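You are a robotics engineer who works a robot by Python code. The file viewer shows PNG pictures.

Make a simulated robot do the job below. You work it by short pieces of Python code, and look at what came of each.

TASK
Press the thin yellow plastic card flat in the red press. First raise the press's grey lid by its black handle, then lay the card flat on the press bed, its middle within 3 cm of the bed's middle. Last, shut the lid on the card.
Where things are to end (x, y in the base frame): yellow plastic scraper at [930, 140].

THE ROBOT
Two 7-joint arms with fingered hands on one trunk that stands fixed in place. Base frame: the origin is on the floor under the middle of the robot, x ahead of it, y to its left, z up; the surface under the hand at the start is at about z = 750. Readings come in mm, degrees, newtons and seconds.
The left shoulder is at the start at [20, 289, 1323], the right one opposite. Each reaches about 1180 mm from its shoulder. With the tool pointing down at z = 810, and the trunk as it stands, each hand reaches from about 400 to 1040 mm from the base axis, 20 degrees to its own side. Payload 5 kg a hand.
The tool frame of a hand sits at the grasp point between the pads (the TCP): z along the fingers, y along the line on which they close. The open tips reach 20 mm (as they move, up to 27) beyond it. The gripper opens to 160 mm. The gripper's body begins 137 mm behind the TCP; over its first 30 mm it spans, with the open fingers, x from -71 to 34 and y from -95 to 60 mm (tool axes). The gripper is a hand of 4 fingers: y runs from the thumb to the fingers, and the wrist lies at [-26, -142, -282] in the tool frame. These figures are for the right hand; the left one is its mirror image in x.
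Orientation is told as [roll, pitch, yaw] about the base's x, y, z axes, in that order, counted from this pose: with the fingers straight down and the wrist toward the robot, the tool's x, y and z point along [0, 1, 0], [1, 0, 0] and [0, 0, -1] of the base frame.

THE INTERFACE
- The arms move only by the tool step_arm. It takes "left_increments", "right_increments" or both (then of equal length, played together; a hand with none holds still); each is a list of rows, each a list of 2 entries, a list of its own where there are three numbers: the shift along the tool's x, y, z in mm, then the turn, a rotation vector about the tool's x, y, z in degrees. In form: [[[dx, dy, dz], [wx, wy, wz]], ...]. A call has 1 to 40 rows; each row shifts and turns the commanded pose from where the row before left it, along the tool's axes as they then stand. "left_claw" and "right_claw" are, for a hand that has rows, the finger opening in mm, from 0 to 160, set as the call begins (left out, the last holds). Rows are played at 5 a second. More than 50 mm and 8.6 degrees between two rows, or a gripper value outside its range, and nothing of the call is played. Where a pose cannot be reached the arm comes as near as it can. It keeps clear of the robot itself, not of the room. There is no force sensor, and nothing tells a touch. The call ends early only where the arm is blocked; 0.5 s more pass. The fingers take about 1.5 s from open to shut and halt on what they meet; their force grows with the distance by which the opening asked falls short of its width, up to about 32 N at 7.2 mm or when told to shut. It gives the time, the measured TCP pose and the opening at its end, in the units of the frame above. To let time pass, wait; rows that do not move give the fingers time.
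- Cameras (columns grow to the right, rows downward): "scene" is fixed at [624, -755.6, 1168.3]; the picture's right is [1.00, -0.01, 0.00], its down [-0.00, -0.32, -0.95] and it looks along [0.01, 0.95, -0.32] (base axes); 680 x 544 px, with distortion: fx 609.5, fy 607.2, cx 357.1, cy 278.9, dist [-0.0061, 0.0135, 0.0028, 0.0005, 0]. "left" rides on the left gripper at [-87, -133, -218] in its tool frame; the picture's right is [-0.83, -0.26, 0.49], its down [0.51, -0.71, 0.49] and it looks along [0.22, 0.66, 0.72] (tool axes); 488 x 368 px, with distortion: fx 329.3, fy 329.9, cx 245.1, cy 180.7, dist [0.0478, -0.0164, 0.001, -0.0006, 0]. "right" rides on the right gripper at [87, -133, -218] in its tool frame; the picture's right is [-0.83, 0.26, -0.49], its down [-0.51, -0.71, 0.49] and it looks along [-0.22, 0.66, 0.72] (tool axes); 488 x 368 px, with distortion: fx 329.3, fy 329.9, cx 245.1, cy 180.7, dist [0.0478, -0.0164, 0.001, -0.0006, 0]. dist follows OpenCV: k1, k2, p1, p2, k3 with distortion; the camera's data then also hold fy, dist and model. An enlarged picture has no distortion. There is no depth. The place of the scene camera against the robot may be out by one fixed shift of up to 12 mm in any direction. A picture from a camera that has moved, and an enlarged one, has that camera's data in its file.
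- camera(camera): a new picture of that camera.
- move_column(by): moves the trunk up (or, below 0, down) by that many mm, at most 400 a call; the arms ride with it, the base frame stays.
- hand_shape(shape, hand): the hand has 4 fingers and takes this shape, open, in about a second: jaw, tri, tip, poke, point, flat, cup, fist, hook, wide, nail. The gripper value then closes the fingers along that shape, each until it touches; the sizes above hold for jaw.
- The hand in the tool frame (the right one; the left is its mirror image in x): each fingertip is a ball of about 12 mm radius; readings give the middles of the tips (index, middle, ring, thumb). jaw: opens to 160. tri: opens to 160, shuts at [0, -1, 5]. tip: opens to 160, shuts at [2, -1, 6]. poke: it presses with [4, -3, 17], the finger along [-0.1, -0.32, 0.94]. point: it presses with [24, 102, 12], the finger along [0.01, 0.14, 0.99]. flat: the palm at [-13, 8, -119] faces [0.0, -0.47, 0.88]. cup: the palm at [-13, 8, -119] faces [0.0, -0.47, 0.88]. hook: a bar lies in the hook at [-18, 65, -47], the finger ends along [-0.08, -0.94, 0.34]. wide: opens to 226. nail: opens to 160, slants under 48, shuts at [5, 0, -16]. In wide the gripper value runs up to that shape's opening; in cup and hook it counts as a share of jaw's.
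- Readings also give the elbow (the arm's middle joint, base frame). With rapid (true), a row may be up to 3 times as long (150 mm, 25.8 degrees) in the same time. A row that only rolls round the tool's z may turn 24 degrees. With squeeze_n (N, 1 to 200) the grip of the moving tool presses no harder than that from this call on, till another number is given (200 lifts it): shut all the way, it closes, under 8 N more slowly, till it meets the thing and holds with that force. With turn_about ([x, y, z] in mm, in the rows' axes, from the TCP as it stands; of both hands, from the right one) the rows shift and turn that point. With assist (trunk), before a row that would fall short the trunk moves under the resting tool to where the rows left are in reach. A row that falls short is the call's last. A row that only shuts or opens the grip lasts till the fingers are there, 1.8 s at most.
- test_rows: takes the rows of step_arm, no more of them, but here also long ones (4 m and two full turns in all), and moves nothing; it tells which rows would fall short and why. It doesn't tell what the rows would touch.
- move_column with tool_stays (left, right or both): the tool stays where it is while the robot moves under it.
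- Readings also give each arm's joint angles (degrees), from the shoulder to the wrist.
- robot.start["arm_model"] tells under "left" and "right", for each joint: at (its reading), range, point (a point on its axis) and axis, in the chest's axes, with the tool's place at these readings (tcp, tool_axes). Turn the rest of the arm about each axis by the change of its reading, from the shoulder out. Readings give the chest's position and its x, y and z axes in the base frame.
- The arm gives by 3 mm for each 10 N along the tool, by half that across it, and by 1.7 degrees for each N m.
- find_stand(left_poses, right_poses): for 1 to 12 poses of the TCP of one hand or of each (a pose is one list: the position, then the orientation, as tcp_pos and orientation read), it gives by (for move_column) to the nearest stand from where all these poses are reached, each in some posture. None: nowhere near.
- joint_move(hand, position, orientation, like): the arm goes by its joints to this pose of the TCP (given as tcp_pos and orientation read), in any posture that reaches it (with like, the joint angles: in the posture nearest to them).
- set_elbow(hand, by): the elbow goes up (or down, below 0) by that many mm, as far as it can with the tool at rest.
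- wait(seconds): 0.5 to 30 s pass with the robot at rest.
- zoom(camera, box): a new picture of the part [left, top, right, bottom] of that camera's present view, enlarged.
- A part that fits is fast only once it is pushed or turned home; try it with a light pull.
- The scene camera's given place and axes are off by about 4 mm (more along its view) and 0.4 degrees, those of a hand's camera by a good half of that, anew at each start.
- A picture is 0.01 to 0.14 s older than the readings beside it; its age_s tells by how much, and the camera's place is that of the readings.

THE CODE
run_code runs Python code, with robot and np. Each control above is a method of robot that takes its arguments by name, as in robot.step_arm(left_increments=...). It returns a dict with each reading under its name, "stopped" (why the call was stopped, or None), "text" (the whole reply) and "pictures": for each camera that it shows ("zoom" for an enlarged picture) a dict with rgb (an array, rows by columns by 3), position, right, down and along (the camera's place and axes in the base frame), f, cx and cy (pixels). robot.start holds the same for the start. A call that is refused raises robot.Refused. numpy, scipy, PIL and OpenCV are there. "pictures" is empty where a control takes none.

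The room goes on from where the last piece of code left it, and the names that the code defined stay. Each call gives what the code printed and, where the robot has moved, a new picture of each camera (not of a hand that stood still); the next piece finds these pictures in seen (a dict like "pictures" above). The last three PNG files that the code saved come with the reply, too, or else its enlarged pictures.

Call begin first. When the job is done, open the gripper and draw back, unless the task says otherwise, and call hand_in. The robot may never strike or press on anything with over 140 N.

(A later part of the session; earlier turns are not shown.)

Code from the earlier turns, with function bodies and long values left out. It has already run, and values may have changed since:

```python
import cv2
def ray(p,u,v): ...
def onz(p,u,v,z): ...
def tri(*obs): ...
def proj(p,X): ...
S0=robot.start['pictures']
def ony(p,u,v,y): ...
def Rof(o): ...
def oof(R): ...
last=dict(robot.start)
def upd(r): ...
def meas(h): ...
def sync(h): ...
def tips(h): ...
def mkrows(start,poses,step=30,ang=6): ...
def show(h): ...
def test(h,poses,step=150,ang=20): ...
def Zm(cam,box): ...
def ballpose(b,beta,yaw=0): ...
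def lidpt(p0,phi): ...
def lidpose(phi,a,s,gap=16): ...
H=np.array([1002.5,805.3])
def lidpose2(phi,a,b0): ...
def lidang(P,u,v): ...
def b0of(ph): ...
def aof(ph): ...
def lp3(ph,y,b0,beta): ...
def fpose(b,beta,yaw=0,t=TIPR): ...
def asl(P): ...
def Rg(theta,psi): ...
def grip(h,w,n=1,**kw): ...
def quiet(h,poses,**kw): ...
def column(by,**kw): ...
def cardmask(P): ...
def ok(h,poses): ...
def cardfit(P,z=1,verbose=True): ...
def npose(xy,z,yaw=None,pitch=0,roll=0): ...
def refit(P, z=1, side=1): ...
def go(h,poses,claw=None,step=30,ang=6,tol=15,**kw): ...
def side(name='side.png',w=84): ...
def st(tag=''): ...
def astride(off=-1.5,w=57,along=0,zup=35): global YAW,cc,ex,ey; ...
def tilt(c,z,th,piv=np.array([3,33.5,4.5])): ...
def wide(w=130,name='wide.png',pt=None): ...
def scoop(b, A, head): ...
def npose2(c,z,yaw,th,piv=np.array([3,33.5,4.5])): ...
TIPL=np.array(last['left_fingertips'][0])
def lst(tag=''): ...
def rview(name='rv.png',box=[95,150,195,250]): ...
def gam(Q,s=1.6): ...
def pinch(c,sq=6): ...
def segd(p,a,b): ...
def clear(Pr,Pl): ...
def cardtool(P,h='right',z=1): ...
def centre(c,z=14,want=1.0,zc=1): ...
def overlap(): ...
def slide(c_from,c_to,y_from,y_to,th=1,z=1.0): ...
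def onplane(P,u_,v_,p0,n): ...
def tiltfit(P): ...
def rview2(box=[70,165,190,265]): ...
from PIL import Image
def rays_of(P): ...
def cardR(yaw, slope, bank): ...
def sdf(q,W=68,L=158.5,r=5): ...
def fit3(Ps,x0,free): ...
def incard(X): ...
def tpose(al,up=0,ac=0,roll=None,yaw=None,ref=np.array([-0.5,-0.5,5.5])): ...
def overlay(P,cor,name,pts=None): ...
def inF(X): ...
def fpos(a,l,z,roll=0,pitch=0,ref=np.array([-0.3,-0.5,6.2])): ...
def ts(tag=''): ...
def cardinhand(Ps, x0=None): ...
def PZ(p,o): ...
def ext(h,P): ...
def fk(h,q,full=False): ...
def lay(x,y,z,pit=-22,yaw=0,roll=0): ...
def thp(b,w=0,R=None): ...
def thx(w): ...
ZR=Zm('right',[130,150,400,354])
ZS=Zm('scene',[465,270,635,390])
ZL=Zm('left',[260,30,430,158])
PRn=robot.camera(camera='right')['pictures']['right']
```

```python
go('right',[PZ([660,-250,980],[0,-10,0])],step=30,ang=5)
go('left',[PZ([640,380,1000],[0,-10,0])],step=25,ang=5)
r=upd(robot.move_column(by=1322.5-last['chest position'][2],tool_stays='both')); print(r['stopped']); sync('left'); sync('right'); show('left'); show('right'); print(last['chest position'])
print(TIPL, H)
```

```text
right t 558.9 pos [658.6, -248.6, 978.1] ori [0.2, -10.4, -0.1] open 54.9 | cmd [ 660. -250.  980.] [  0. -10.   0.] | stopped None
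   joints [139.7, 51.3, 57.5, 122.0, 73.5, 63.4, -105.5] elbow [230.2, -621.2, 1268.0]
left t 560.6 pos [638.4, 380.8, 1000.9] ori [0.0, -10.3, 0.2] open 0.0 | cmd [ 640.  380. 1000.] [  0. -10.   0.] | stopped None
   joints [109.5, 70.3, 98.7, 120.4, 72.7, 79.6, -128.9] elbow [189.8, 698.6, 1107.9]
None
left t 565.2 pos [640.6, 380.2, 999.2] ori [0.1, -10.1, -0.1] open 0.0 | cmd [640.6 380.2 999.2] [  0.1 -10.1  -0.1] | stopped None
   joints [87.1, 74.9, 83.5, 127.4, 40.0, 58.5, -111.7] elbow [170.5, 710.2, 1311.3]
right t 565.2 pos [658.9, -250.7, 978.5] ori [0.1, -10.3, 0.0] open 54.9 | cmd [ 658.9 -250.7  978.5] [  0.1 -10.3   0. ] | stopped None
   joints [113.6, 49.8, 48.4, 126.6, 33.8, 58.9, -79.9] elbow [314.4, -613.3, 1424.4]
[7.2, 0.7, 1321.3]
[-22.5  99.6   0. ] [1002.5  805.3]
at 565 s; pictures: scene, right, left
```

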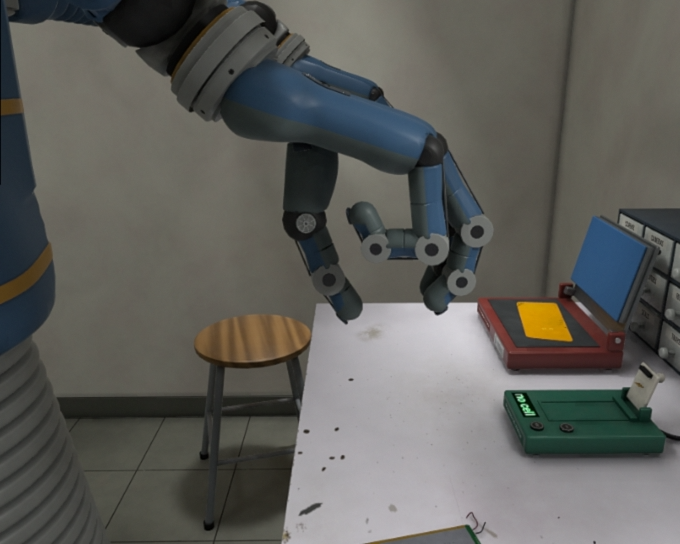

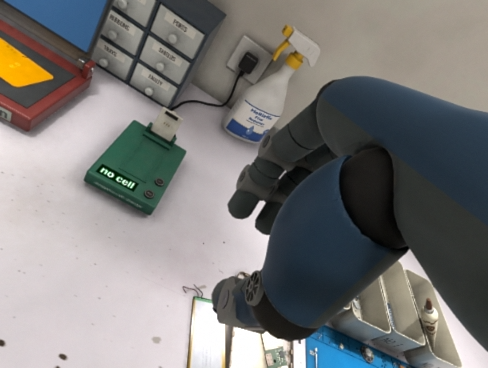

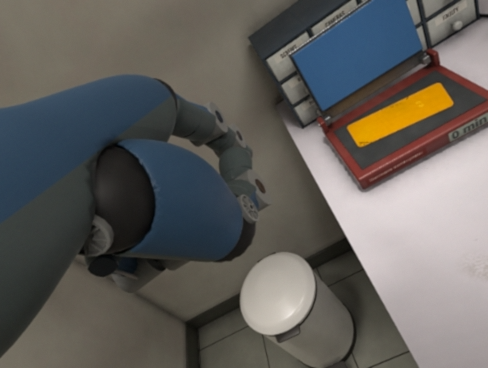

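```python
Image.fromarray(S0['scene']['rgb'][260:390,460:650]).resize((950,650),Image.BICUBIC).save('s0.png')
ZS=Zm('scene',[540,195,680,365]); Image.fromarray(ZS['rgb']).save('zs.png')
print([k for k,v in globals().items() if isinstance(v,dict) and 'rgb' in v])
for ph in (0,30,60,90,102,105): print(ph,lidpt([885,835],ph),lidpt([859,822.5],ph),aof(ph),82-(aof(ph)+ph))
```

```text
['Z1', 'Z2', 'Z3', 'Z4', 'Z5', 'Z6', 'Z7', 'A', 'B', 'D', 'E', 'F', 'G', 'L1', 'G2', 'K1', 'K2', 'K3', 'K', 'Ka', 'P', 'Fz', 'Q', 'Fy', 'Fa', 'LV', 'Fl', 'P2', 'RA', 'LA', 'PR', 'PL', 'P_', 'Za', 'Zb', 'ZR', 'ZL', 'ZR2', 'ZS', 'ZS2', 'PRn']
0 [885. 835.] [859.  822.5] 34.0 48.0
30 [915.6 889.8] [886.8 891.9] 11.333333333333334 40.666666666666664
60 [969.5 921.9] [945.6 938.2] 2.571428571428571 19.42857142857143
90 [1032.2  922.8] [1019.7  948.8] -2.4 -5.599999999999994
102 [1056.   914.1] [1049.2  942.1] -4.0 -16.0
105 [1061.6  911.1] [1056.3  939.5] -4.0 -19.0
at 565 s; pictures: s0.png, zs.png
```

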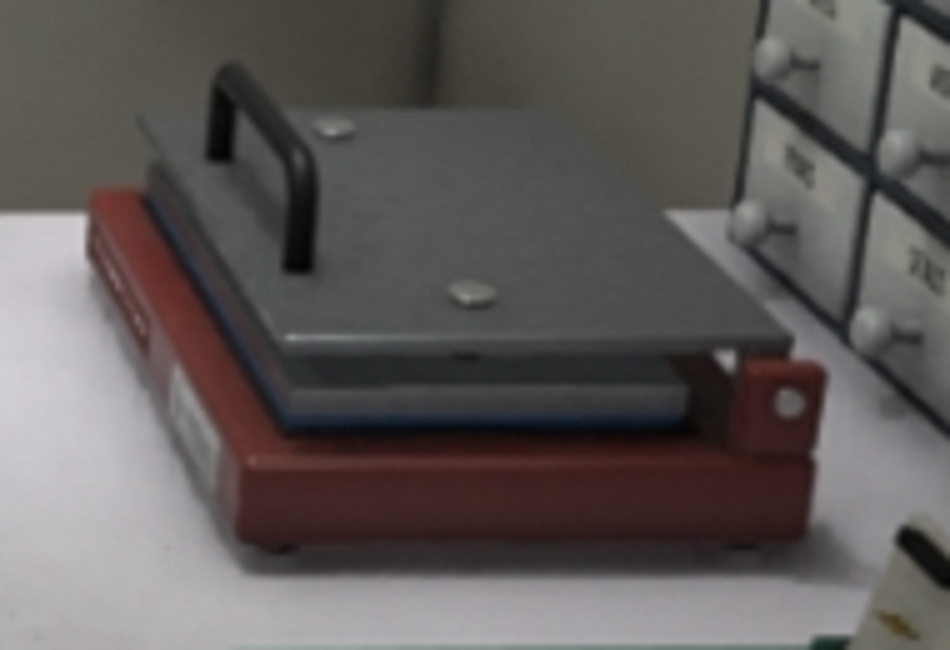

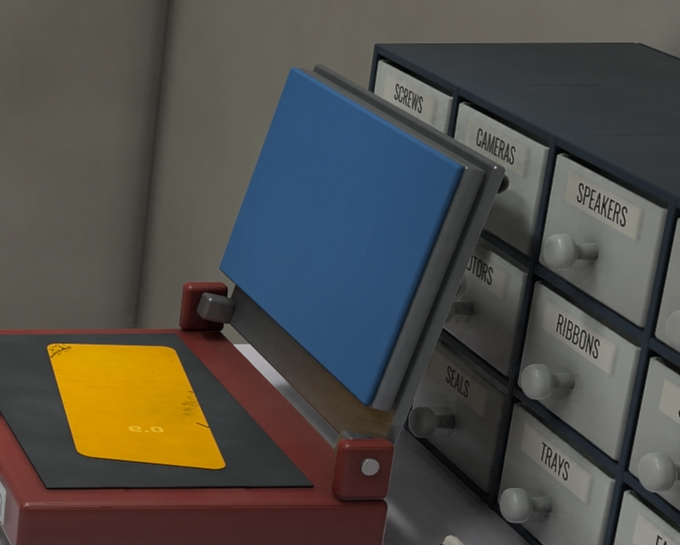

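```python
print('lid angle',lidang(ZS,503,165), ony(ZS,503,165,44.), ony(ZS,316,65,248.))
print(last['left_fingertips'][0],last['left_shape'])
TIPL=np.array([-23.4,99.6,-0.2])
path=[ballpose([900,240,1010],8),ballpose([1020,165,990],0),lp3(103.5,165,[828,835],-6)]
print([ (P_[0]+P_[1]@TIPL) for P_ in path])
o_=ok('left',path); print(o_)
if o_[0]: go('left',path,step=20,ang=4)
print(tips('left'))
ZS=Zm('scene',[560,170,680,300]); ZL=Zm('left',[170,60,370,211])
```

```text
lid angle (np.float64(101.80138967456556), np.float64(143.0356590436415), np.float64(142.79005567615695)) [1044.8   44.   943.7] [1044.1  248.   941.4]
[-23.4, 99.6, -0.2] point
[array([ 900.,  240., 1010.]), array([1020.,  165.,  990.]), array([1072.1,  165. ,  968. ])]
(True, 'every row is in reach\nleft fingertips at the last pose, as now bent (base frame): [[1072.0, 164.0, 968.0], [971.0, 205.0, 1070.0], [968.0, 233.0, 1078.0], [1025.0, 159.0, 1016.0]]')
left t 570.0 pos [973.2, 185.9, 980.1] ori [0.0, 6.7, -0.2] open 0.0 | cmd [973.  188.4 978.3] [0. 6. 0.] | stopped None
   joints [87.2, 12.6, 89.8, 37.0, 74.9, 59.6, -151.7] elbow [466.2, 354.7, 1303.2]
[[1072.1  162.2  968.7]
 [ 972.7  203.3 1070.8]
 [ 970.6  230.1 1079. ]
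 [1025.1  155.7 1015.9]]
at 570 s; pictures: scene, left, 1240_zoom.png, 1241_zoom.png
```

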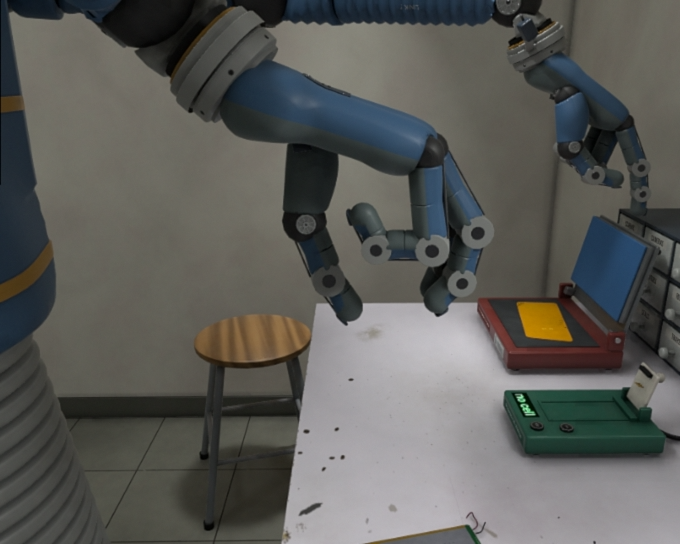

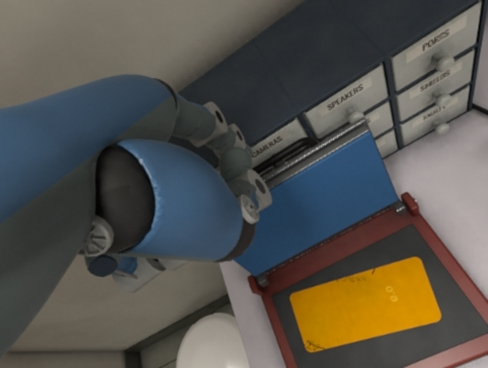

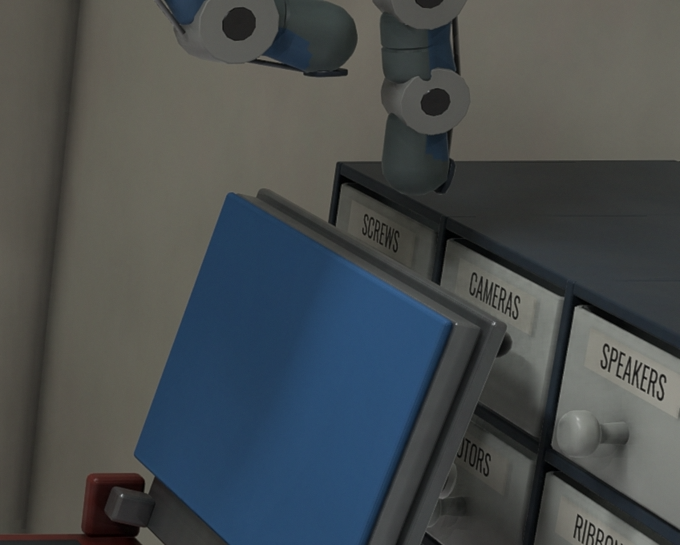

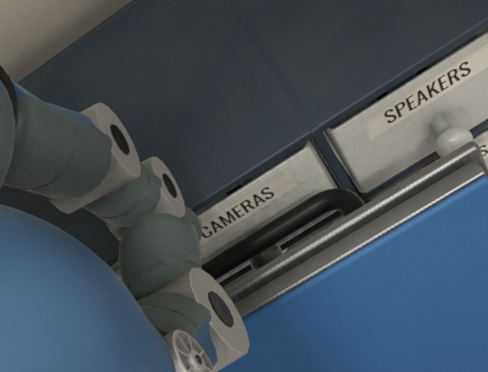

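```python
bs=ony(ZS,415,162,165.); print('ball in scene',bs,'bias',bs-tips('left')[0])
print('lid top outer edge',ony(ZS,507,326,46.),ony(ZS,268,190,250.))
print('corner tri',tri((ZS,503,322),(ZL,476,143)))
# bar: centre line seen from left cam, assumed lid-frame (872,852)
for ph in (100,101,102,103,104):
    bb=lidpt([872,852],ph); ee=lidpt([859,822.5],ph)
    print(ph,'bar',bb,proj(ZL,[bb[0],125,bb[1]]),'edge',ee,proj(ZL,[ee[0],125,ee[1]]))
im=cv2.resize(np.ascontiguousarray(ZL['rgb']).astype(np.uint8),None,fx=2,fy=2,interpolation=cv2.INTER_CUBIC); im=np.clip(im*1.7,0,255).astype(np.uint8)
for p0,col in (([872,852],(255,0,0)),([859,822.5],(0,255,0))):
    bb=lidpt(p0,101.5); q=np.array([proj(ZL,[bb[0],y_,bb[1]]) for y_ in (60,200)])*2; cv2.polylines(im,[q.astype(np.int32)],False,col,1)
Image.fromarray(im).save('l.png')
```

```text
ball in scene [1065.6  165.   970.5] bias [-6.4  2.8  1.8]
lid top outer edge [1047.1   46.   941.1] [1048.2  250.   940.8]
corner tri (array([1044.6,   43.1,  943.6]), array([0.6, 0.6]))
100 bar [1071.2  925.7] [279.7 231.4] edge [1044.4  943.6] [289.5 258.4]
101 bar [1073.2  924.5] [278.8 229.3] edge [1046.8  942.9] [287.8 254.8]
102 bar [1075.3  923.2] [278.1 227.3] edge [1049.2  942.1] [286.1 251.3]
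103 bar [1077.4  922. ] [277.3 225.3] edge [1051.5  941.3] [284.6 248. ]
104 bar [1079.4  920.6] [276.7 223.5] edge [1053.9  940.4] [283.1 244.8]
at 570 s; pictures: l.png
```

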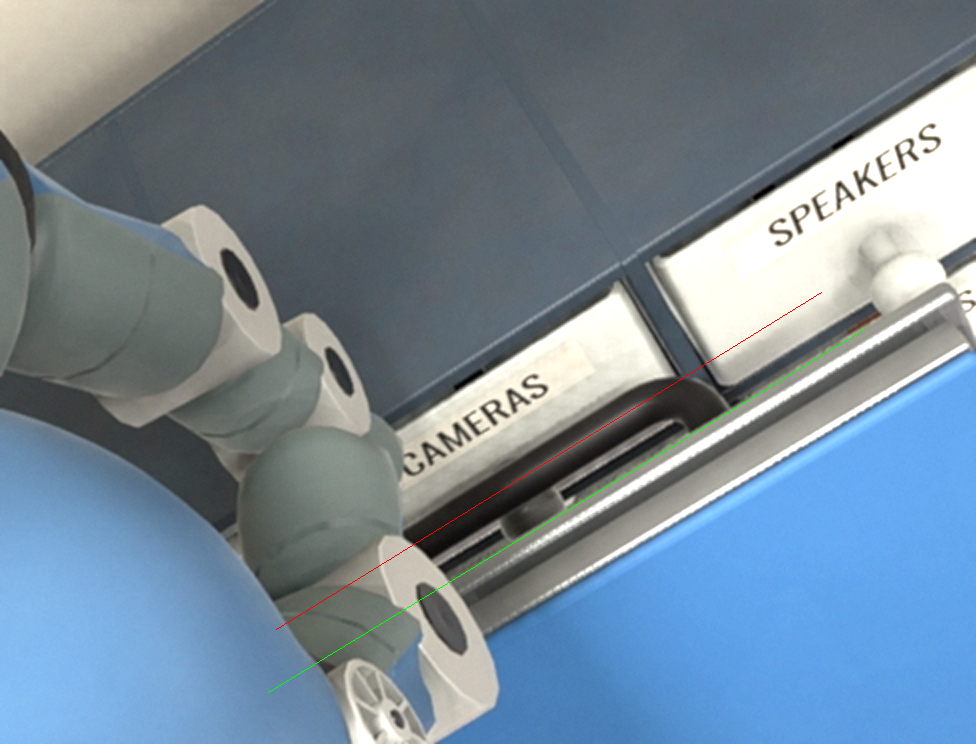

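```python
go('left',[lp3(102.5,165,[845,835],-8),lp3(102.5,165,[856,835],-8)],step=6,ang=2); lst()
ZS=Zm('scene',[590,190,670,280]); Image.fromarray(np.clip(ZS['rgb']*1.8,0,255).astype(np.uint8)).save('zs.png')
print('lid top outer edge',ony(ZS,507,326,46.))
ZL=Zm('left',[190,80,370,216]); 
im=cv2.resize(np.ascontiguousarray(ZL['rgb']).astype(np.uint8),None,fx=2,fy=2,interpolation=cv2.INTER_CUBIC); im=np.clip(im*1.7,0,255).astype(np.uint8)
for p0,col in (([872,852],(255,0,0)),([859,822.5],(0,255,0))):
    bb=lidpt(p0,101.5); q=np.array([proj(ZL,[bb[0],y_,bb[1]]) for y_ in (60,200)])*2; cv2.polylines(im,[q.astype(np.int32)],False,col,1)
X=tips('left')[0]; q=proj(ZL,X)*2; cv2.circle(im,(int(q[0]),int(q[1])),int(24*ZL['f']/((X-ZL['position'])@ZL['along'])),(0,255,255),1)
Image.fromarray(im).save('l.png')
```

```text
left t 571.6 pos [964.9, 185.6, 956.6] ori [0.2, 8.1, -0.2] open 0.0 | cmd [964.5 188.4 955.6] [0. 8. 0.] | stopped None
   joints [85.9, 12.2, 89.4, 36.4, 75.2, 59.4, -151.8] elbow [462.1, 349.8, 1293.8]
 L tip [1066.   161.2  941.4] dTCP [ 0.4 -2.8  1. ] [0.2, 8.1, -0.2] [-24.0, 102.3, 0.7]
lid top outer edge [1043.    46.   946.7]
at 572 s; pictures: scene, left, zs.png, l.png
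```

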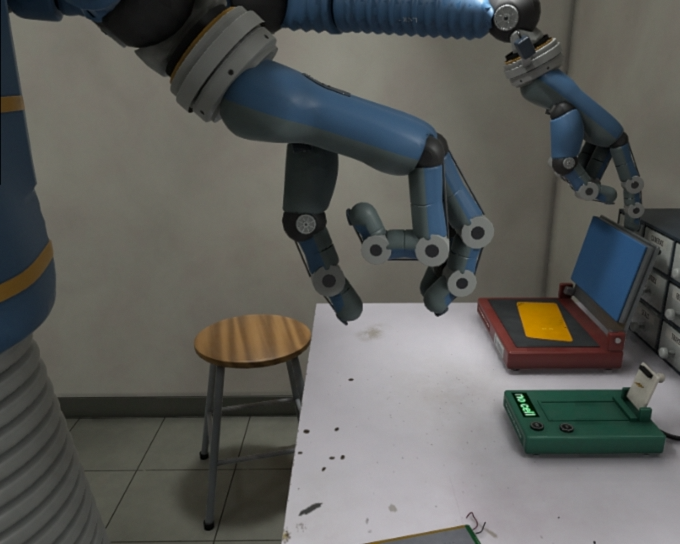

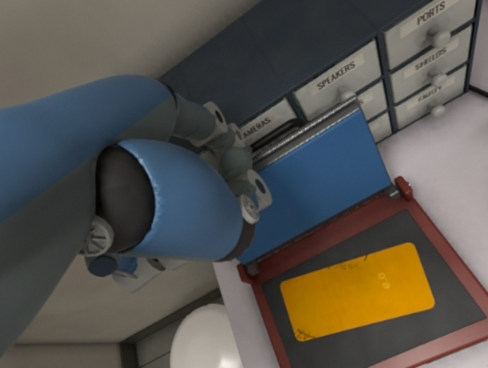

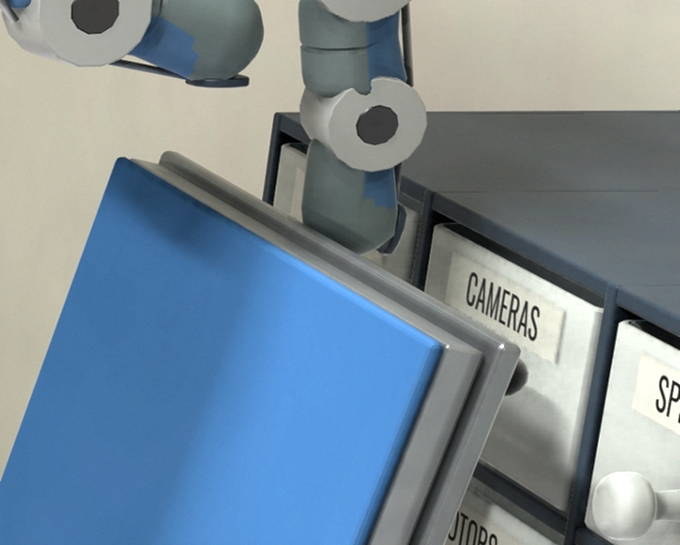

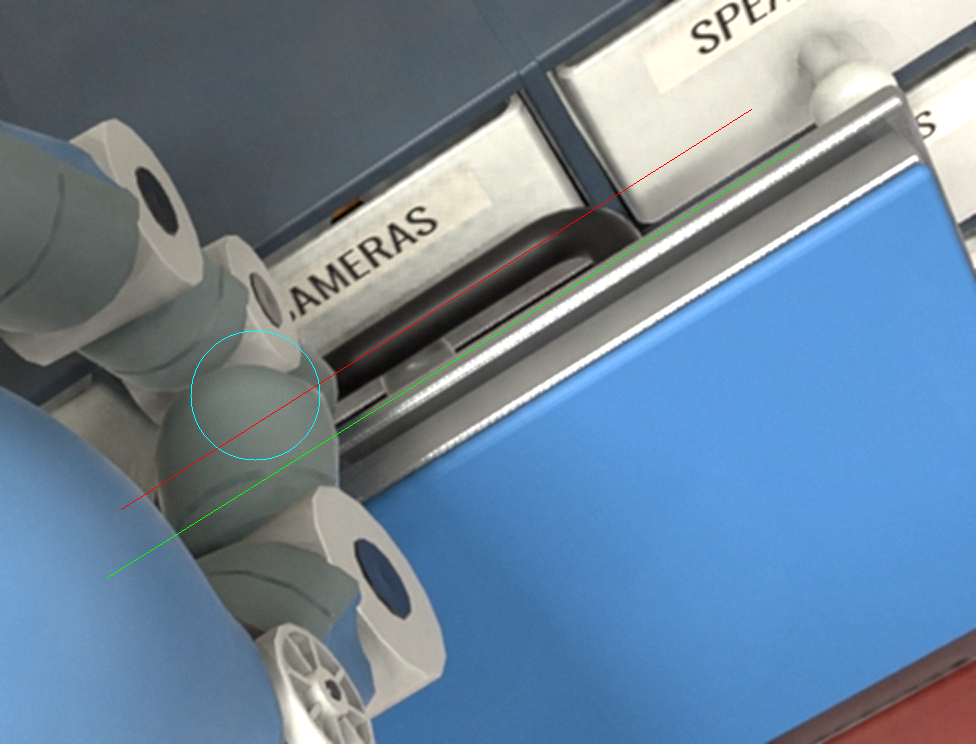

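```python
print('lid top outer edge',ony(ZS,519,349,46.))
for xx,be in ((865,-8),(874,-9),(883,-10.6)):
    go('left',[lp3(103.3,166,[xx,835],be)],step=5,ang=2); lst(str(xx))
ZS=Zm('scene',[590,190,670,280]); Image.fromarray(np.clip(ZS['rgb']*1.8,0,255).astype(np.uint8)).save('zs.png')
ZL=Zm('left',[190,80,370,216]); Image.fromarray(np.clip(cv2.resize(ZL['rgb'],None,fx=2,fy=2)*1.7,0,255).astype(np.uint8)).save('l.png')
```

```text
lid top outer edge [1046.7   46.   941.3]
left t 572.6 pos [964.6, 187.3, 947.7] ori [0.2, 8.0, -0.1] open 0.0 | cmd [964.4 189.4 945.9] [0. 8. 0.] | stopped None
   joints [85.4, 12.3, 89.2, 36.5, 75.0, 58.7, -151.5] elbow [461.7, 347.0, 1291.0]
865 L tip [1064.8  163.4  935. ] dTCP [ 0.2 -2.1  1.8] [0.2, 8.0, -0.1] [-23.7, 101.0, -1.5]
left t 573.7 pos [965.8, 186.2, 941.3] ori [0.1, 8.6, 0.3] open 0.0 | cmd [962.6 189.4 938.9] [0. 9. 0.] | stopped None
   joints [85.0, 11.6, 89.3, 35.0, 75.4, 58.8, -152.1] elbow [463.8, 345.0, 1285.0]
874 L tip [1064.6  162.4  926. ] dTCP [ 3.2 -3.2  2.4] [0.1, 8.6, 0.3] [-24.3, 99.8, 0.3]
left t 574.8 pos [965.3, 185.9, 937.4] ori [0.0, 10.3, 0.0] open 0.0 | cmd [961.  189.4 932.9] [ 0.  10.6  0. ] | stopped None
   joints [84.6, 9.0, 90.4, 29.1, 77.5, 59.7, -156.5] elbow [462.7, 323.7, 1286.8]
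883 L tip [1064.7  161.4  918.9] dTCP [ 4.3 -3.5  4.5] [0.0, 10.3, 0.0] [-24.5, 101.1, 0.4]
at 575 s; pictures: scene, left, zs.png, l.png
```

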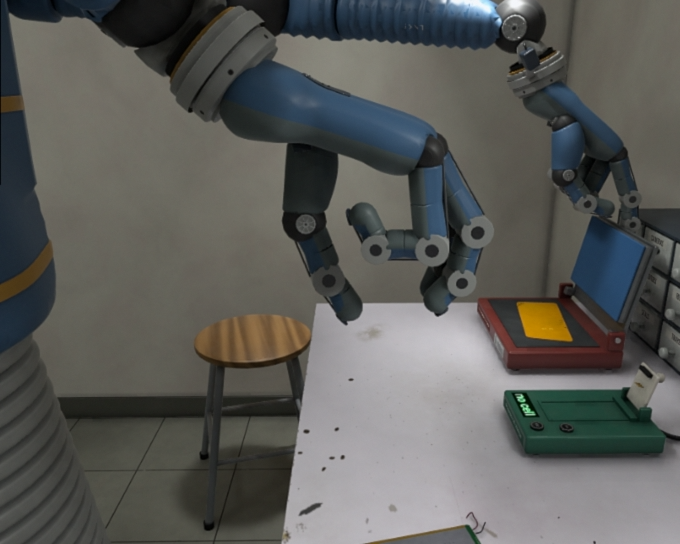

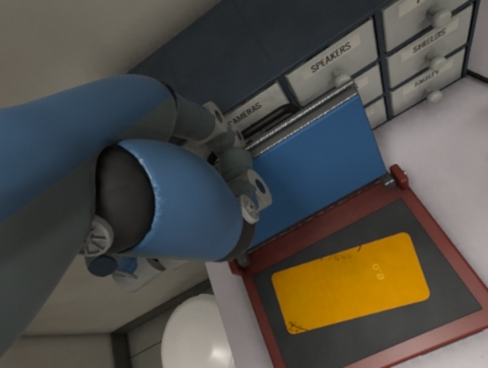

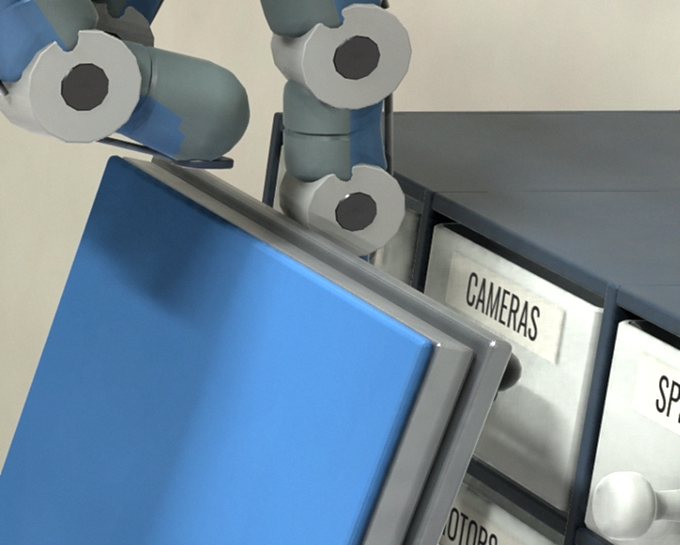

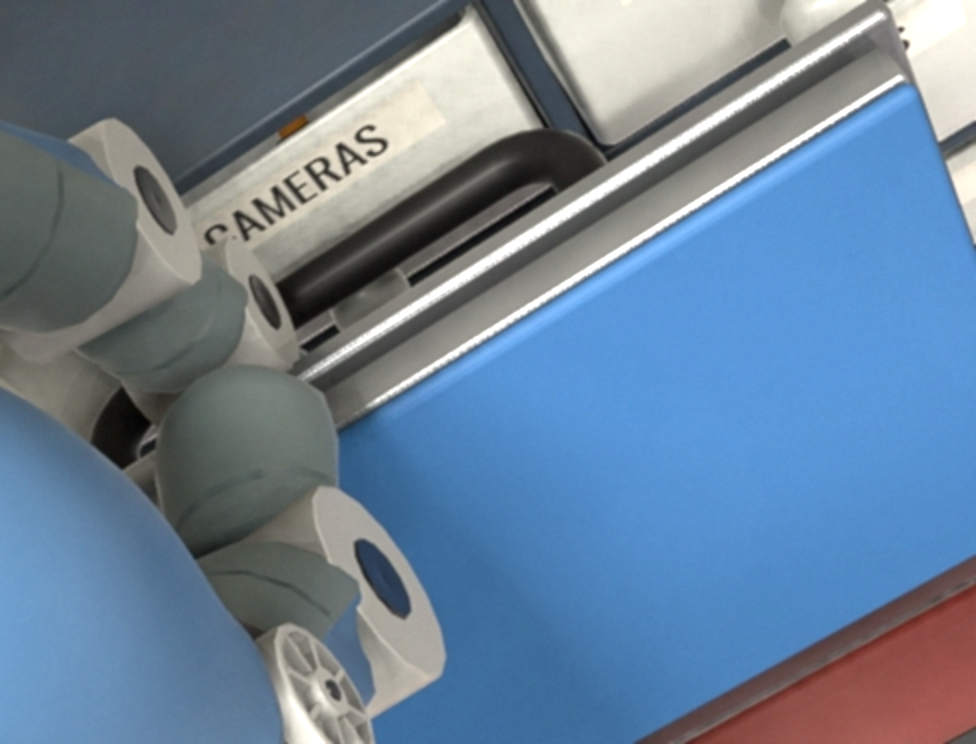

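```python
def lpc(ph,y=164,dx=0,dz=0):
    b0=b0of(ph); return lp3(ph,y,[b0[0]+dx,b0[1]+dz],max(-10.6,82-(aof(ph)+ph)))
def lidstate():
    b=tips('left')[0]; d=b[[0,2]]-H
    print('  ball r %.1f  angle %.1f'%(np.linalg.norm(d),np.degrees(np.arctan2(d[1],-d[0]))-14.2),'(nominal r 121.2)')
go('left',[lpc(ph) for ph in (101,98,95,92)],step=5,ang=2); lst(); lidstate()
go('left',[lpc(ph) for ph in (89,86,83)],step=5,ang=2); lst(); lidstate()
ZS=Zm('scene',[540,160,680,340]); Image.fromarray(np.clip(ZS['rgb']*1.8,0,255).astype(np.uint8)).save('zs.png')
```

```text
left t 577.2 pos [938.9, 184.4, 934.4] ori [0.0, 7.4, 0.1] open 0.0 | cmd [937.5 187.4 934.1] [0.  7.3 0. ] | stopped None
   joints [85.2, 18.0, 87.0, 49.0, 71.8, 58.6, -142.8] elbow [454.4, 393.1, 1286.9]
 L tip [1036.6  160.1  920.7] dTCP [ 1.4 -3.   0.3] [0.0, 7.4, 0.1] [-24.5, 98.6, 1.0]
  ball r 120.3  angle 92.3 (nominal r 121.2)
left t 579.0 pos [916.8, 183.9, 924.9] ori [0.1, -0.3, 0.0] open 153.6 | cmd [918.1 187.4 924.9] [ 0.  -0.3  0. ] | stopped None
   joints [85.2, 26.2, 83.8, 67.4, 59.2, 54.5, -126.6] elbow [435.0, 452.7, 1281.2]
 L tip [1015.4  161.4  926. ] dTCP [-1.3 -3.5  0. ] [0.1, -0.3, 0.0] [-22.5, 98.6, -0.6]
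  ball r 121.4  angle 81.9 (nominal r 121.2)
at 579 s; pictures: scene, left, zs.png
```

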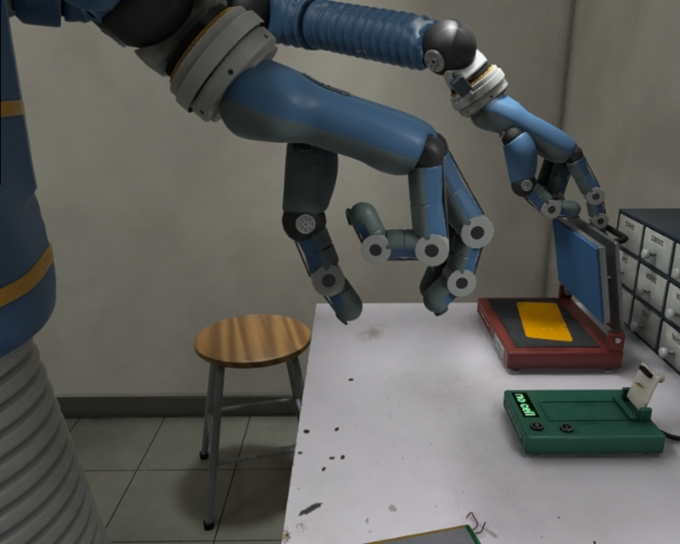

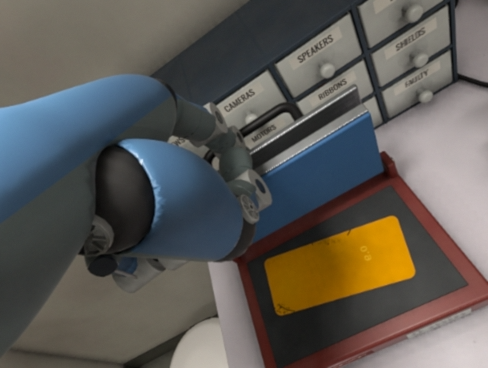

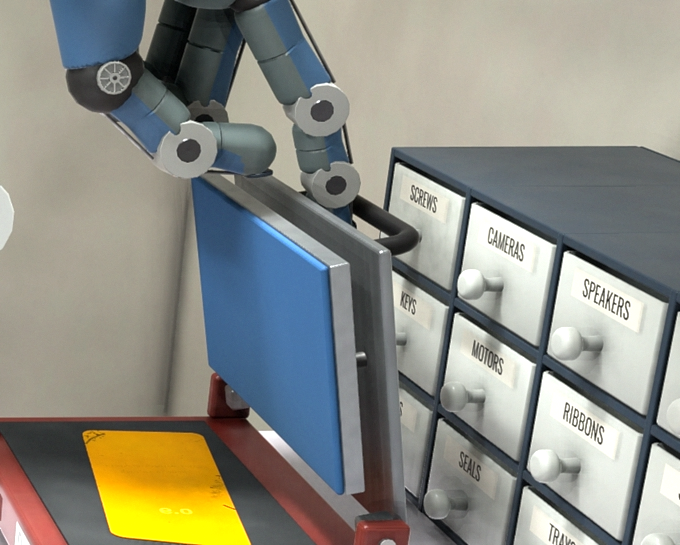

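```python
go('left',[lpc(ph) for ph in np.arange(80,62,-3)],step=6,ang=3); lst(); lidstate()
go('left',[lpc(ph) for ph in np.arange(62,44,-3)],step=6,ang=3); lst(); lidstate()
ZS=Zm('scene',[480,180,680,380]); Image.fromarray(np.clip(ZS['rgb']*1.6,0,255).astype(np.uint8)).save('zs.png')
```

```text
left t 582.0 pos [881.8, 184.5, 898.2] ori [0.1, -15.3, -0.4] open 153.6 | cmd [883.7 187.4 897.9] [  0.  -15.3   0. ] | stopped None
   joints [80.1, 34.8, 81.1, 87.3, 28.2, 52.4, -100.4] elbow [400.7, 520.2, 1247.0]
 L tip [976.7 160.1 924.7] dTCP [-1.9 -2.9  0.3] [0.1, -15.3, -0.4] [-23.7, 98.7, -0.5]
  ball r 122.1  angle 63.6 (nominal r 121.2)
left t 585.0 pos [854.3, 185.1, 858.8] ori [0.2, -29.8, -0.4] open 153.6 | cmd [858.1 187.4 861.2] [  0.  -30.2   0. ] | stopped None
   joints [68.9, 37.8, 82.1, 94.8, -3.9, 56.9, -81.9] elbow [368.8, 536.7, 1183.1]
 L tip [939.6 160.8 908.2] dTCP [-3.8 -2.3 -2.4] [0.2, -29.8, -0.4] [-23.7, 98.7, -0.5]
  ball r 120.6  angle 44.4 (nominal r 121.2)
at 585 s; pictures: scene, left, zs.png
```

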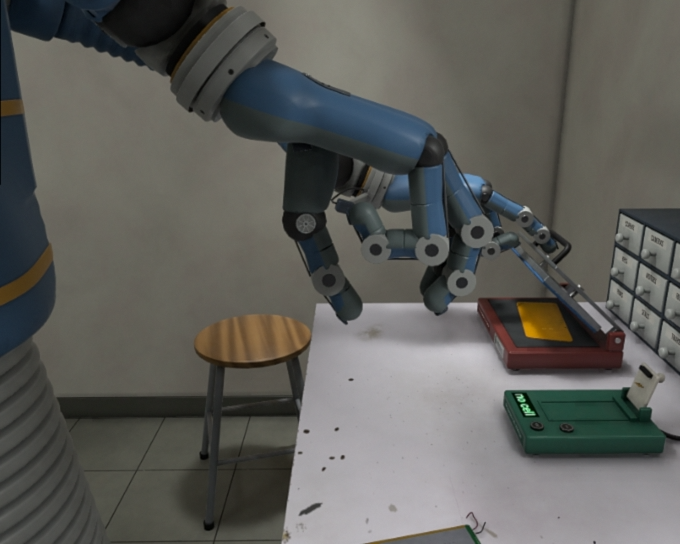

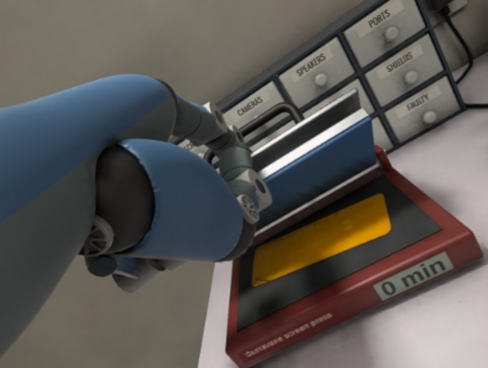

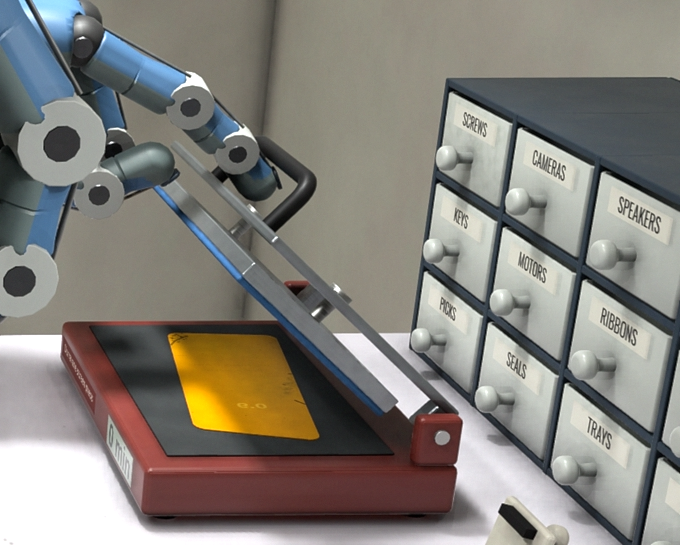

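```python
go('right',[PZ([590,-300,1040],[0,-10,0])],step=25)
go('left',[lpc(ph) for ph in np.arange(44,28,-3)],step=6,ang=3); lst(); lidstate()
go('left',[lpc(ph,dx=1) for ph in np.arange(26,14,-2.5)],step=6,ang=3); lst(); lidstate()
print(tips('left'))
ZS=Zm('scene',[440,230,640,390]); Image.fromarray(np.clip(ZS['rgb']*1.6,0,255).astype(np.uint8)).save('zs.png')
```

```text
right t 587.5 pos [589.4, -298.5, 1039.0] ori [0.1, -9.9, -0.1] open 54.9 | cmd [ 590. -300. 1040.] [  0. -10.   0.] | stopped None
   joints [126.2, 62.5, 45.0, 138.0, 40.8, 61.4, -88.9] elbow [216.7, -673.9, 1435.0]
left t 590.4 pos [831.7, 185.5, 818.2] ori [0.6, -40.1, -0.7] open 153.7 | cmd [838.  187.4 823.3] [  0.  -41.1   0. ] | stopped None
   joints [60.3, 37.3, 81.3, 93.5, -25.8, 61.0, -69.9] elbow [345.8, 532.6, 1127.2]
 L tip [907.8 160.3 882.2] dTCP [-6.3 -1.9 -5.1] [0.6, -40.1, -0.7] [-24.3, 99.7, 0.0]
  ball r 122.0  angle 24.9 (nominal r 121.2)
left t 592.3 pos [820.2, 185.4, 789.6] ori [0.3, -43.7, -0.9] open 153.7 | cmd [824.5 187.4 796.7] [  0.  -44.8   0. ] | stopped None
   joints [56.0, 36.4, 81.0, 90.9, -34.5, 62.6, -64.7] elbow [334.5, 525.7, 1105.1]
 L tip [892.  160.  858.4] dTCP [-4.3 -2.  -7.1] [0.3, -43.7, -0.9] [-24.3, 99.7, 0.0]
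  ball r 122.6  angle 11.5 (nominal r 121.2)
[[892.  160.  858.4]
 [750.2 203.4 847.1]
 [742.2 230.9 850.1]
 [825.4 155.1 852.4]]
at 592 s; pictures: scene, right, left, zs.png
```

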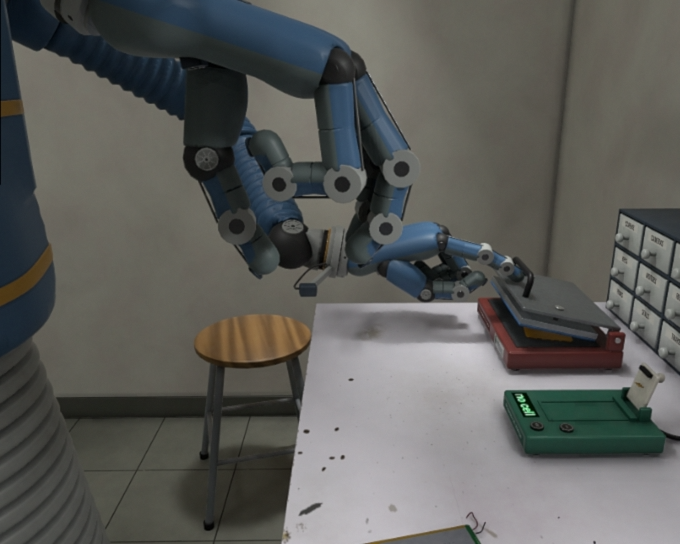

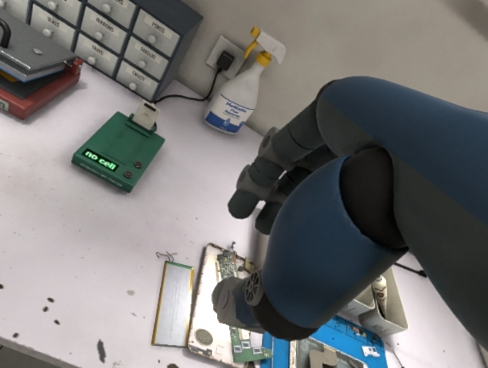

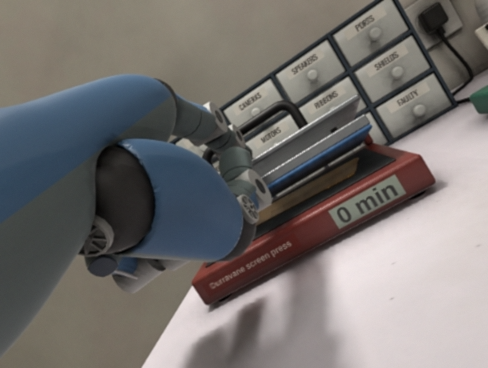

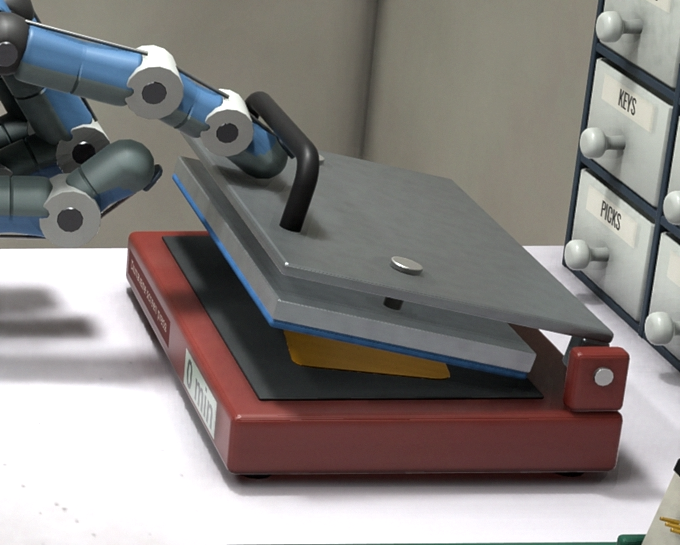

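```python
go('left',[lpc(ph,dx=2) for ph in (14,12,10,8,6.5)],step=4,ang=3); lst(); lidstate()
ZSa=Zm('scene',[465,270,635,390]); Image.fromarray(np.clip(ZSa['rgb']*1.6,0,255).astype(np.uint8)).save('za.png')
go('left',[lpc(ph,dx=2) for ph in (5,3.5,2,1)],step=3,ang=3); lst(); lidstate()
ZS=Zm('scene',[465,270,635,390]); Image.fromarray(np.clip(ZS['rgb']*1.6,0,255).astype(np.uint8)).save('zs.png')
```

```text
left t 594.5 pos [814.1, 184.9, 770.6] ori [0.5, -45.7, -0.9] open 153.7 | cmd [818.  187.4 775.8] [  0.  -46.7   0. ] | stopped None
   joints [54.0, 35.0, 79.8, 88.0, -39.2, 64.1, -60.9] elbow [329.1, 519.7, 1089.4]
 L tip [883.5 161.2 841.8] dTCP [-3.9 -2.5 -5.2] [0.5, -45.7, -0.9] [-22.6, 99.7, 0.0]
  ball r 124.5  angle 2.9 (nominal r 121.2)
left t 596.2 pos [811.0, 185.4, 760.2] ori [0.5, -46.5, -0.7] open 0.0 | cmd [815.8 187.4 763.2] [  0.  -47.8   0. ] | stopped None
   joints [52.7, 34.4, 80.1, 86.6, -41.2, 64.4, -59.7] elbow [325.4, 517.4, 1079.7]
 L tip [880.1 161.1 833.3] dTCP [-4.8 -2.  -3. ] [0.5, -46.5, -0.7] [-23.5, 100.8, -0.2]
  ball r 125.6  angle -1.3 (nominal r 121.2)
at 596 s; pictures: scene, left, za.png, zs.png
```

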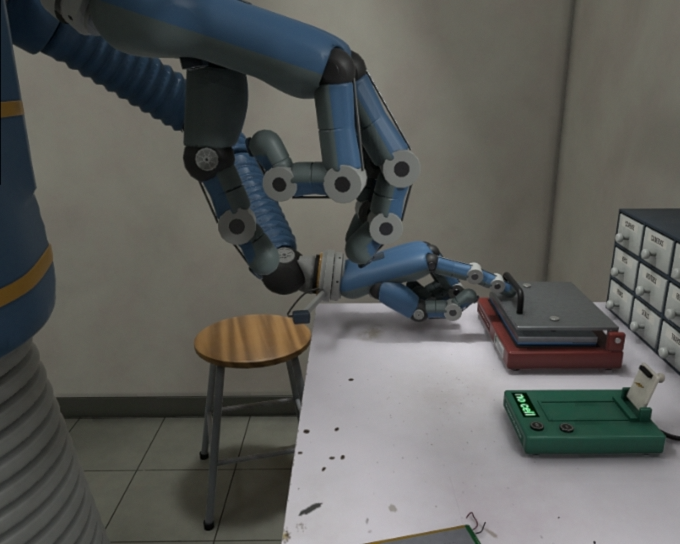

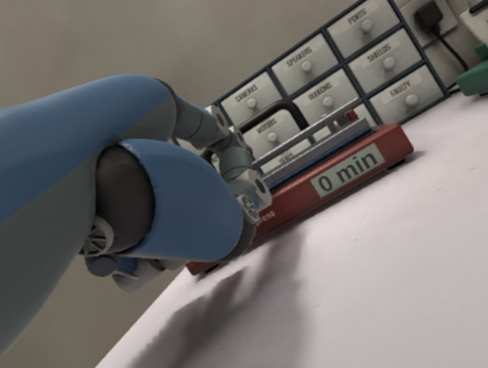

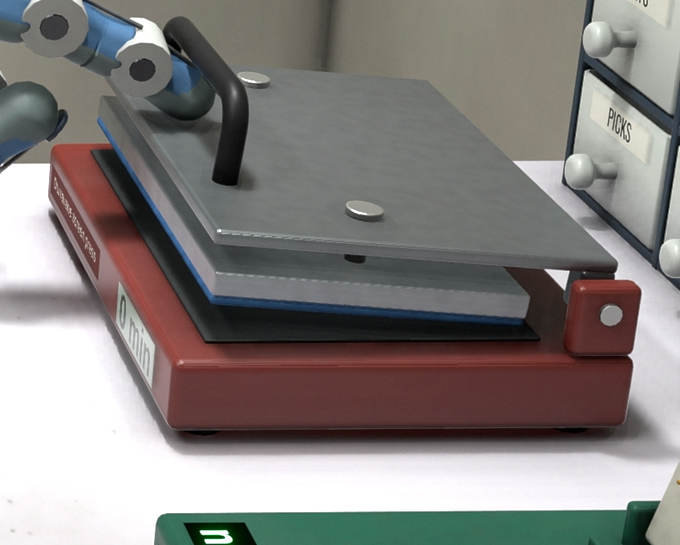

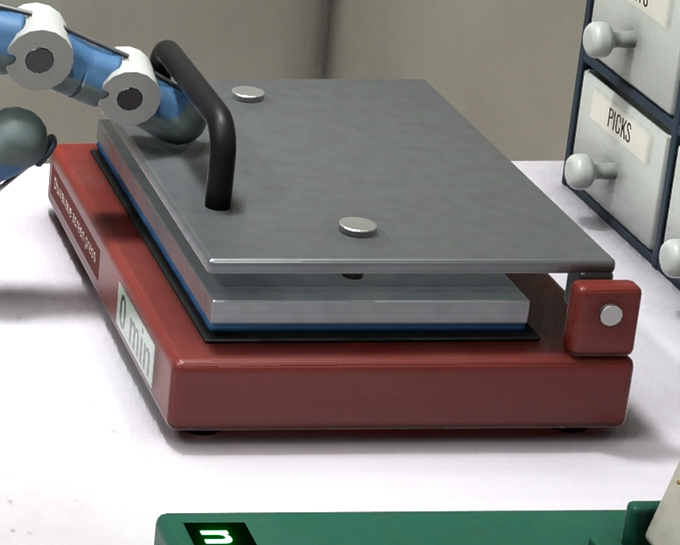

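```python
go('left',[ballpose([878,164,836],48),ballpose([868,164,836],48)],step=4); lst()
go('left',[ballpose([856,164,837],48),ballpose([835,164,858],48)],step=6); lst()
go('left',[ballpose([790,200,920],40),ballpose([730,300,990],15)],step=20,ang=5)
ZS=Zm('scene',[465,270,635,390]); Image.fromarray(np.clip(ZS['rgb']*1.6,0,255).astype(np.uint8)).save('zs.png')
PS=robot.camera(camera='scene')['pictures']['scene']
a=S0['scene']['rgb'][260:390,460:650]; b=PS['rgb'][260:390,460:650]
Image.fromarray(np.vstack([a,b])).resize((760,1040),Image.BICUBIC).save('cmp.png')
```

```text
left t 597.7 pos [798.9, 185.6, 762.5] ori [0.2, -47.5, -0.4] open 0.0 | cmd [801.5 187.4 761.8] [  0. -48.   0.] | stopped None
   joints [52.2, 35.0, 79.6, 88.2, -42.6, 66.3, -59.2] elbow [321.9, 516.0, 1075.8]
 L tip [867.9 162.2 839.1] dTCP [-2.6 -1.8  0.7] [0.2, -47.5, -0.4] [-22.9, 103.2, -0.9]
left t 600.3 pos [768.4, 186.6, 787.6] ori [0.2, -47.7, -0.3] open 0.0 | cmd [768.5 187.4 783.8] [  0. -48.   0.] | stopped None
   joints [52.0, 38.2, 79.7, 95.9, -42.1, 69.8, -62.5] elbow [312.8, 539.7, 1084.0]
 L tip [836.2 162.  861.7] dTCP [-0.1 -0.8  3.8] [0.2, -47.7, -0.3] [-24.2, 100.5, 0.3]
left t 603.7 pos [633.4, 321.9, 964.8] ori [-0.1, -14.9, -0.2] open 0.0 | cmd [633.8 323.4 964. ] [  0. -15.   0.] | stopped None
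   joints [77.2, 69.7, 86.1, 131.4, 24.0, 63.1, -99.9] elbow [202.9, 693.3, 1276.7]
at 604 s; pictures: scene, left, zs.png, cmp.png
```

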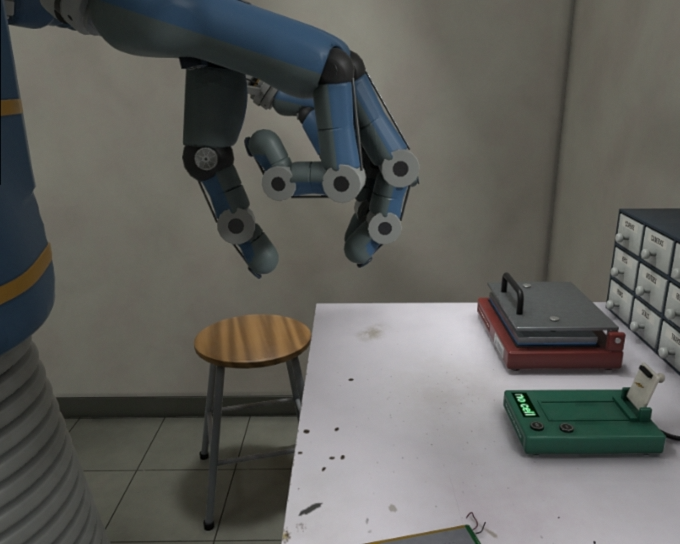

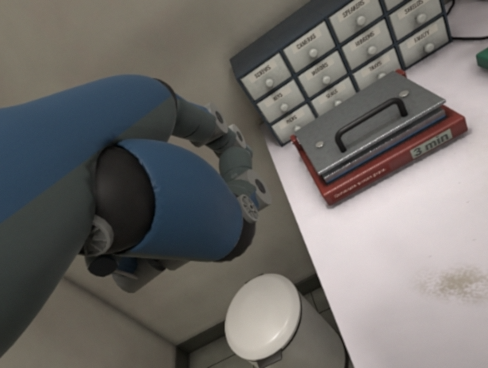

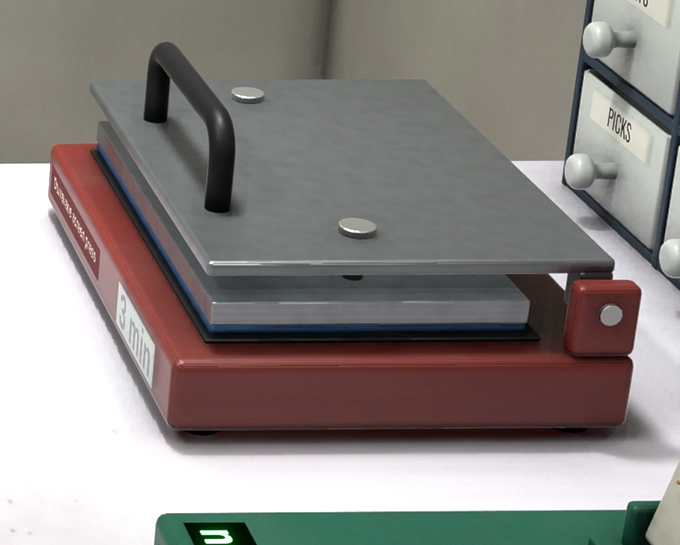

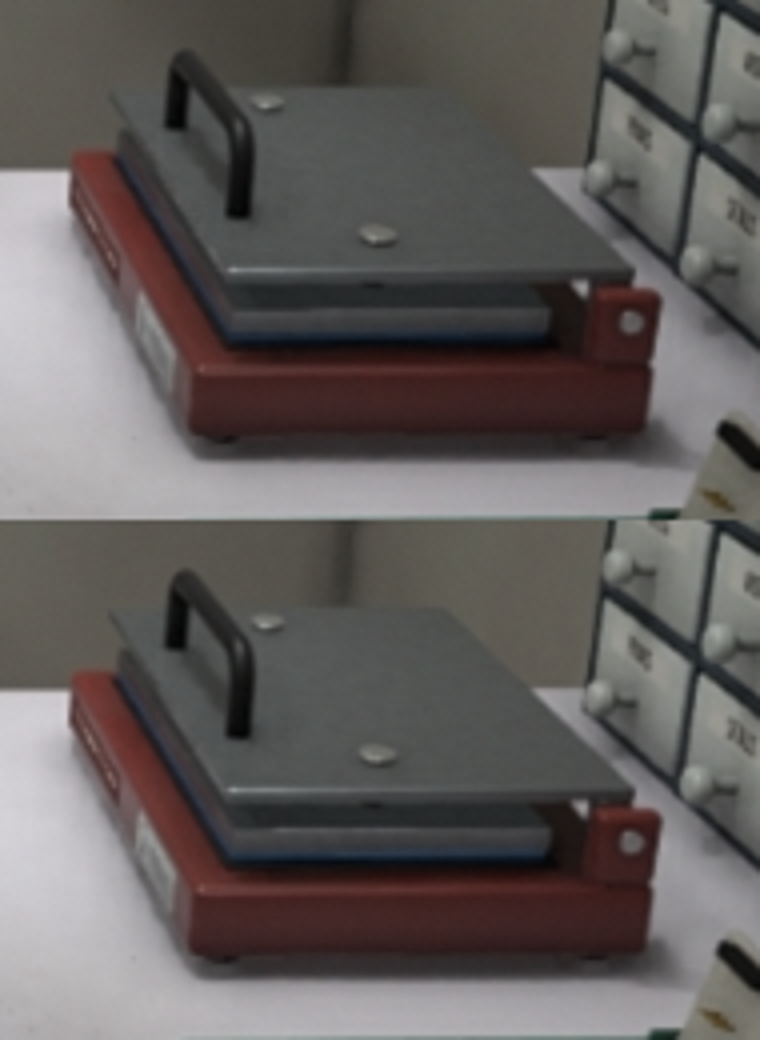

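```python
upd(robot.hand_shape(shape='jaw',hand='left')); upd(robot.hand_shape(shape='jaw',hand='right'))
sync('left'); sync('right')
go('right',[PZ(robot.start['right_tcp_pos'],robot.start['right_orientation'])],step=25,ang=5)
go('left',[PZ(robot.start['left_tcp_pos'],robot.start['left_orientation'])],step=25,ang=5)
print(last['left_opening'],last['right_opening'])
P1={c:robot.camera(camera=c)['pictures'][c] for c in ('scene','left','right')}
Image.fromarray(np.hstack([S0['scene']['rgb'],P1['scene']['rgb']])).save('cmp_scene.png')
Image.fromarray(np.vstack([np.hstack([S0['left']['rgb'],P1['left']['rgb']]),np.hstack([S0['right']['rgb'],P1['right']['rgb']])])).save('cmp_hands.png')
ZS=Zm('scene',[465,270,635,390]); Image.fromarray(np.clip(ZS['rgb']*1.6,0,255).astype(np.uint8)).save('zs.png')
```

```text
right t 608.5 pos [656.0, -208.2, 1143.3] ori [-0.3, 0.2, 0.3] open 157.6 | cmd [ 654.6 -208.  1143.4] [-0.1  0.1  0.1] | stopped None
   joints [131.7, 43.2, 54.7, 118.5, 76.4, 60.4, -102.5] elbow [291.5, -575.5, 1533.0]
left t 610.5 pos [674.1, 357.6, 1067.7] ori [-0.1, 0.1, -0.1] open 160.1 | cmd [ 671.4  356.1 1067.5] [-0.2  0.1 -0.1] | stopped None
   joints [94.6, 65.6, 89.3, 116.5, 63.2, 69.5, -124.0] elbow [234.3, 683.8, 1337.9]
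160.1 157.6
at 611 s; pictures: scene, right, left, cmp_scene.png, cmp_hands.png, zs.png
```

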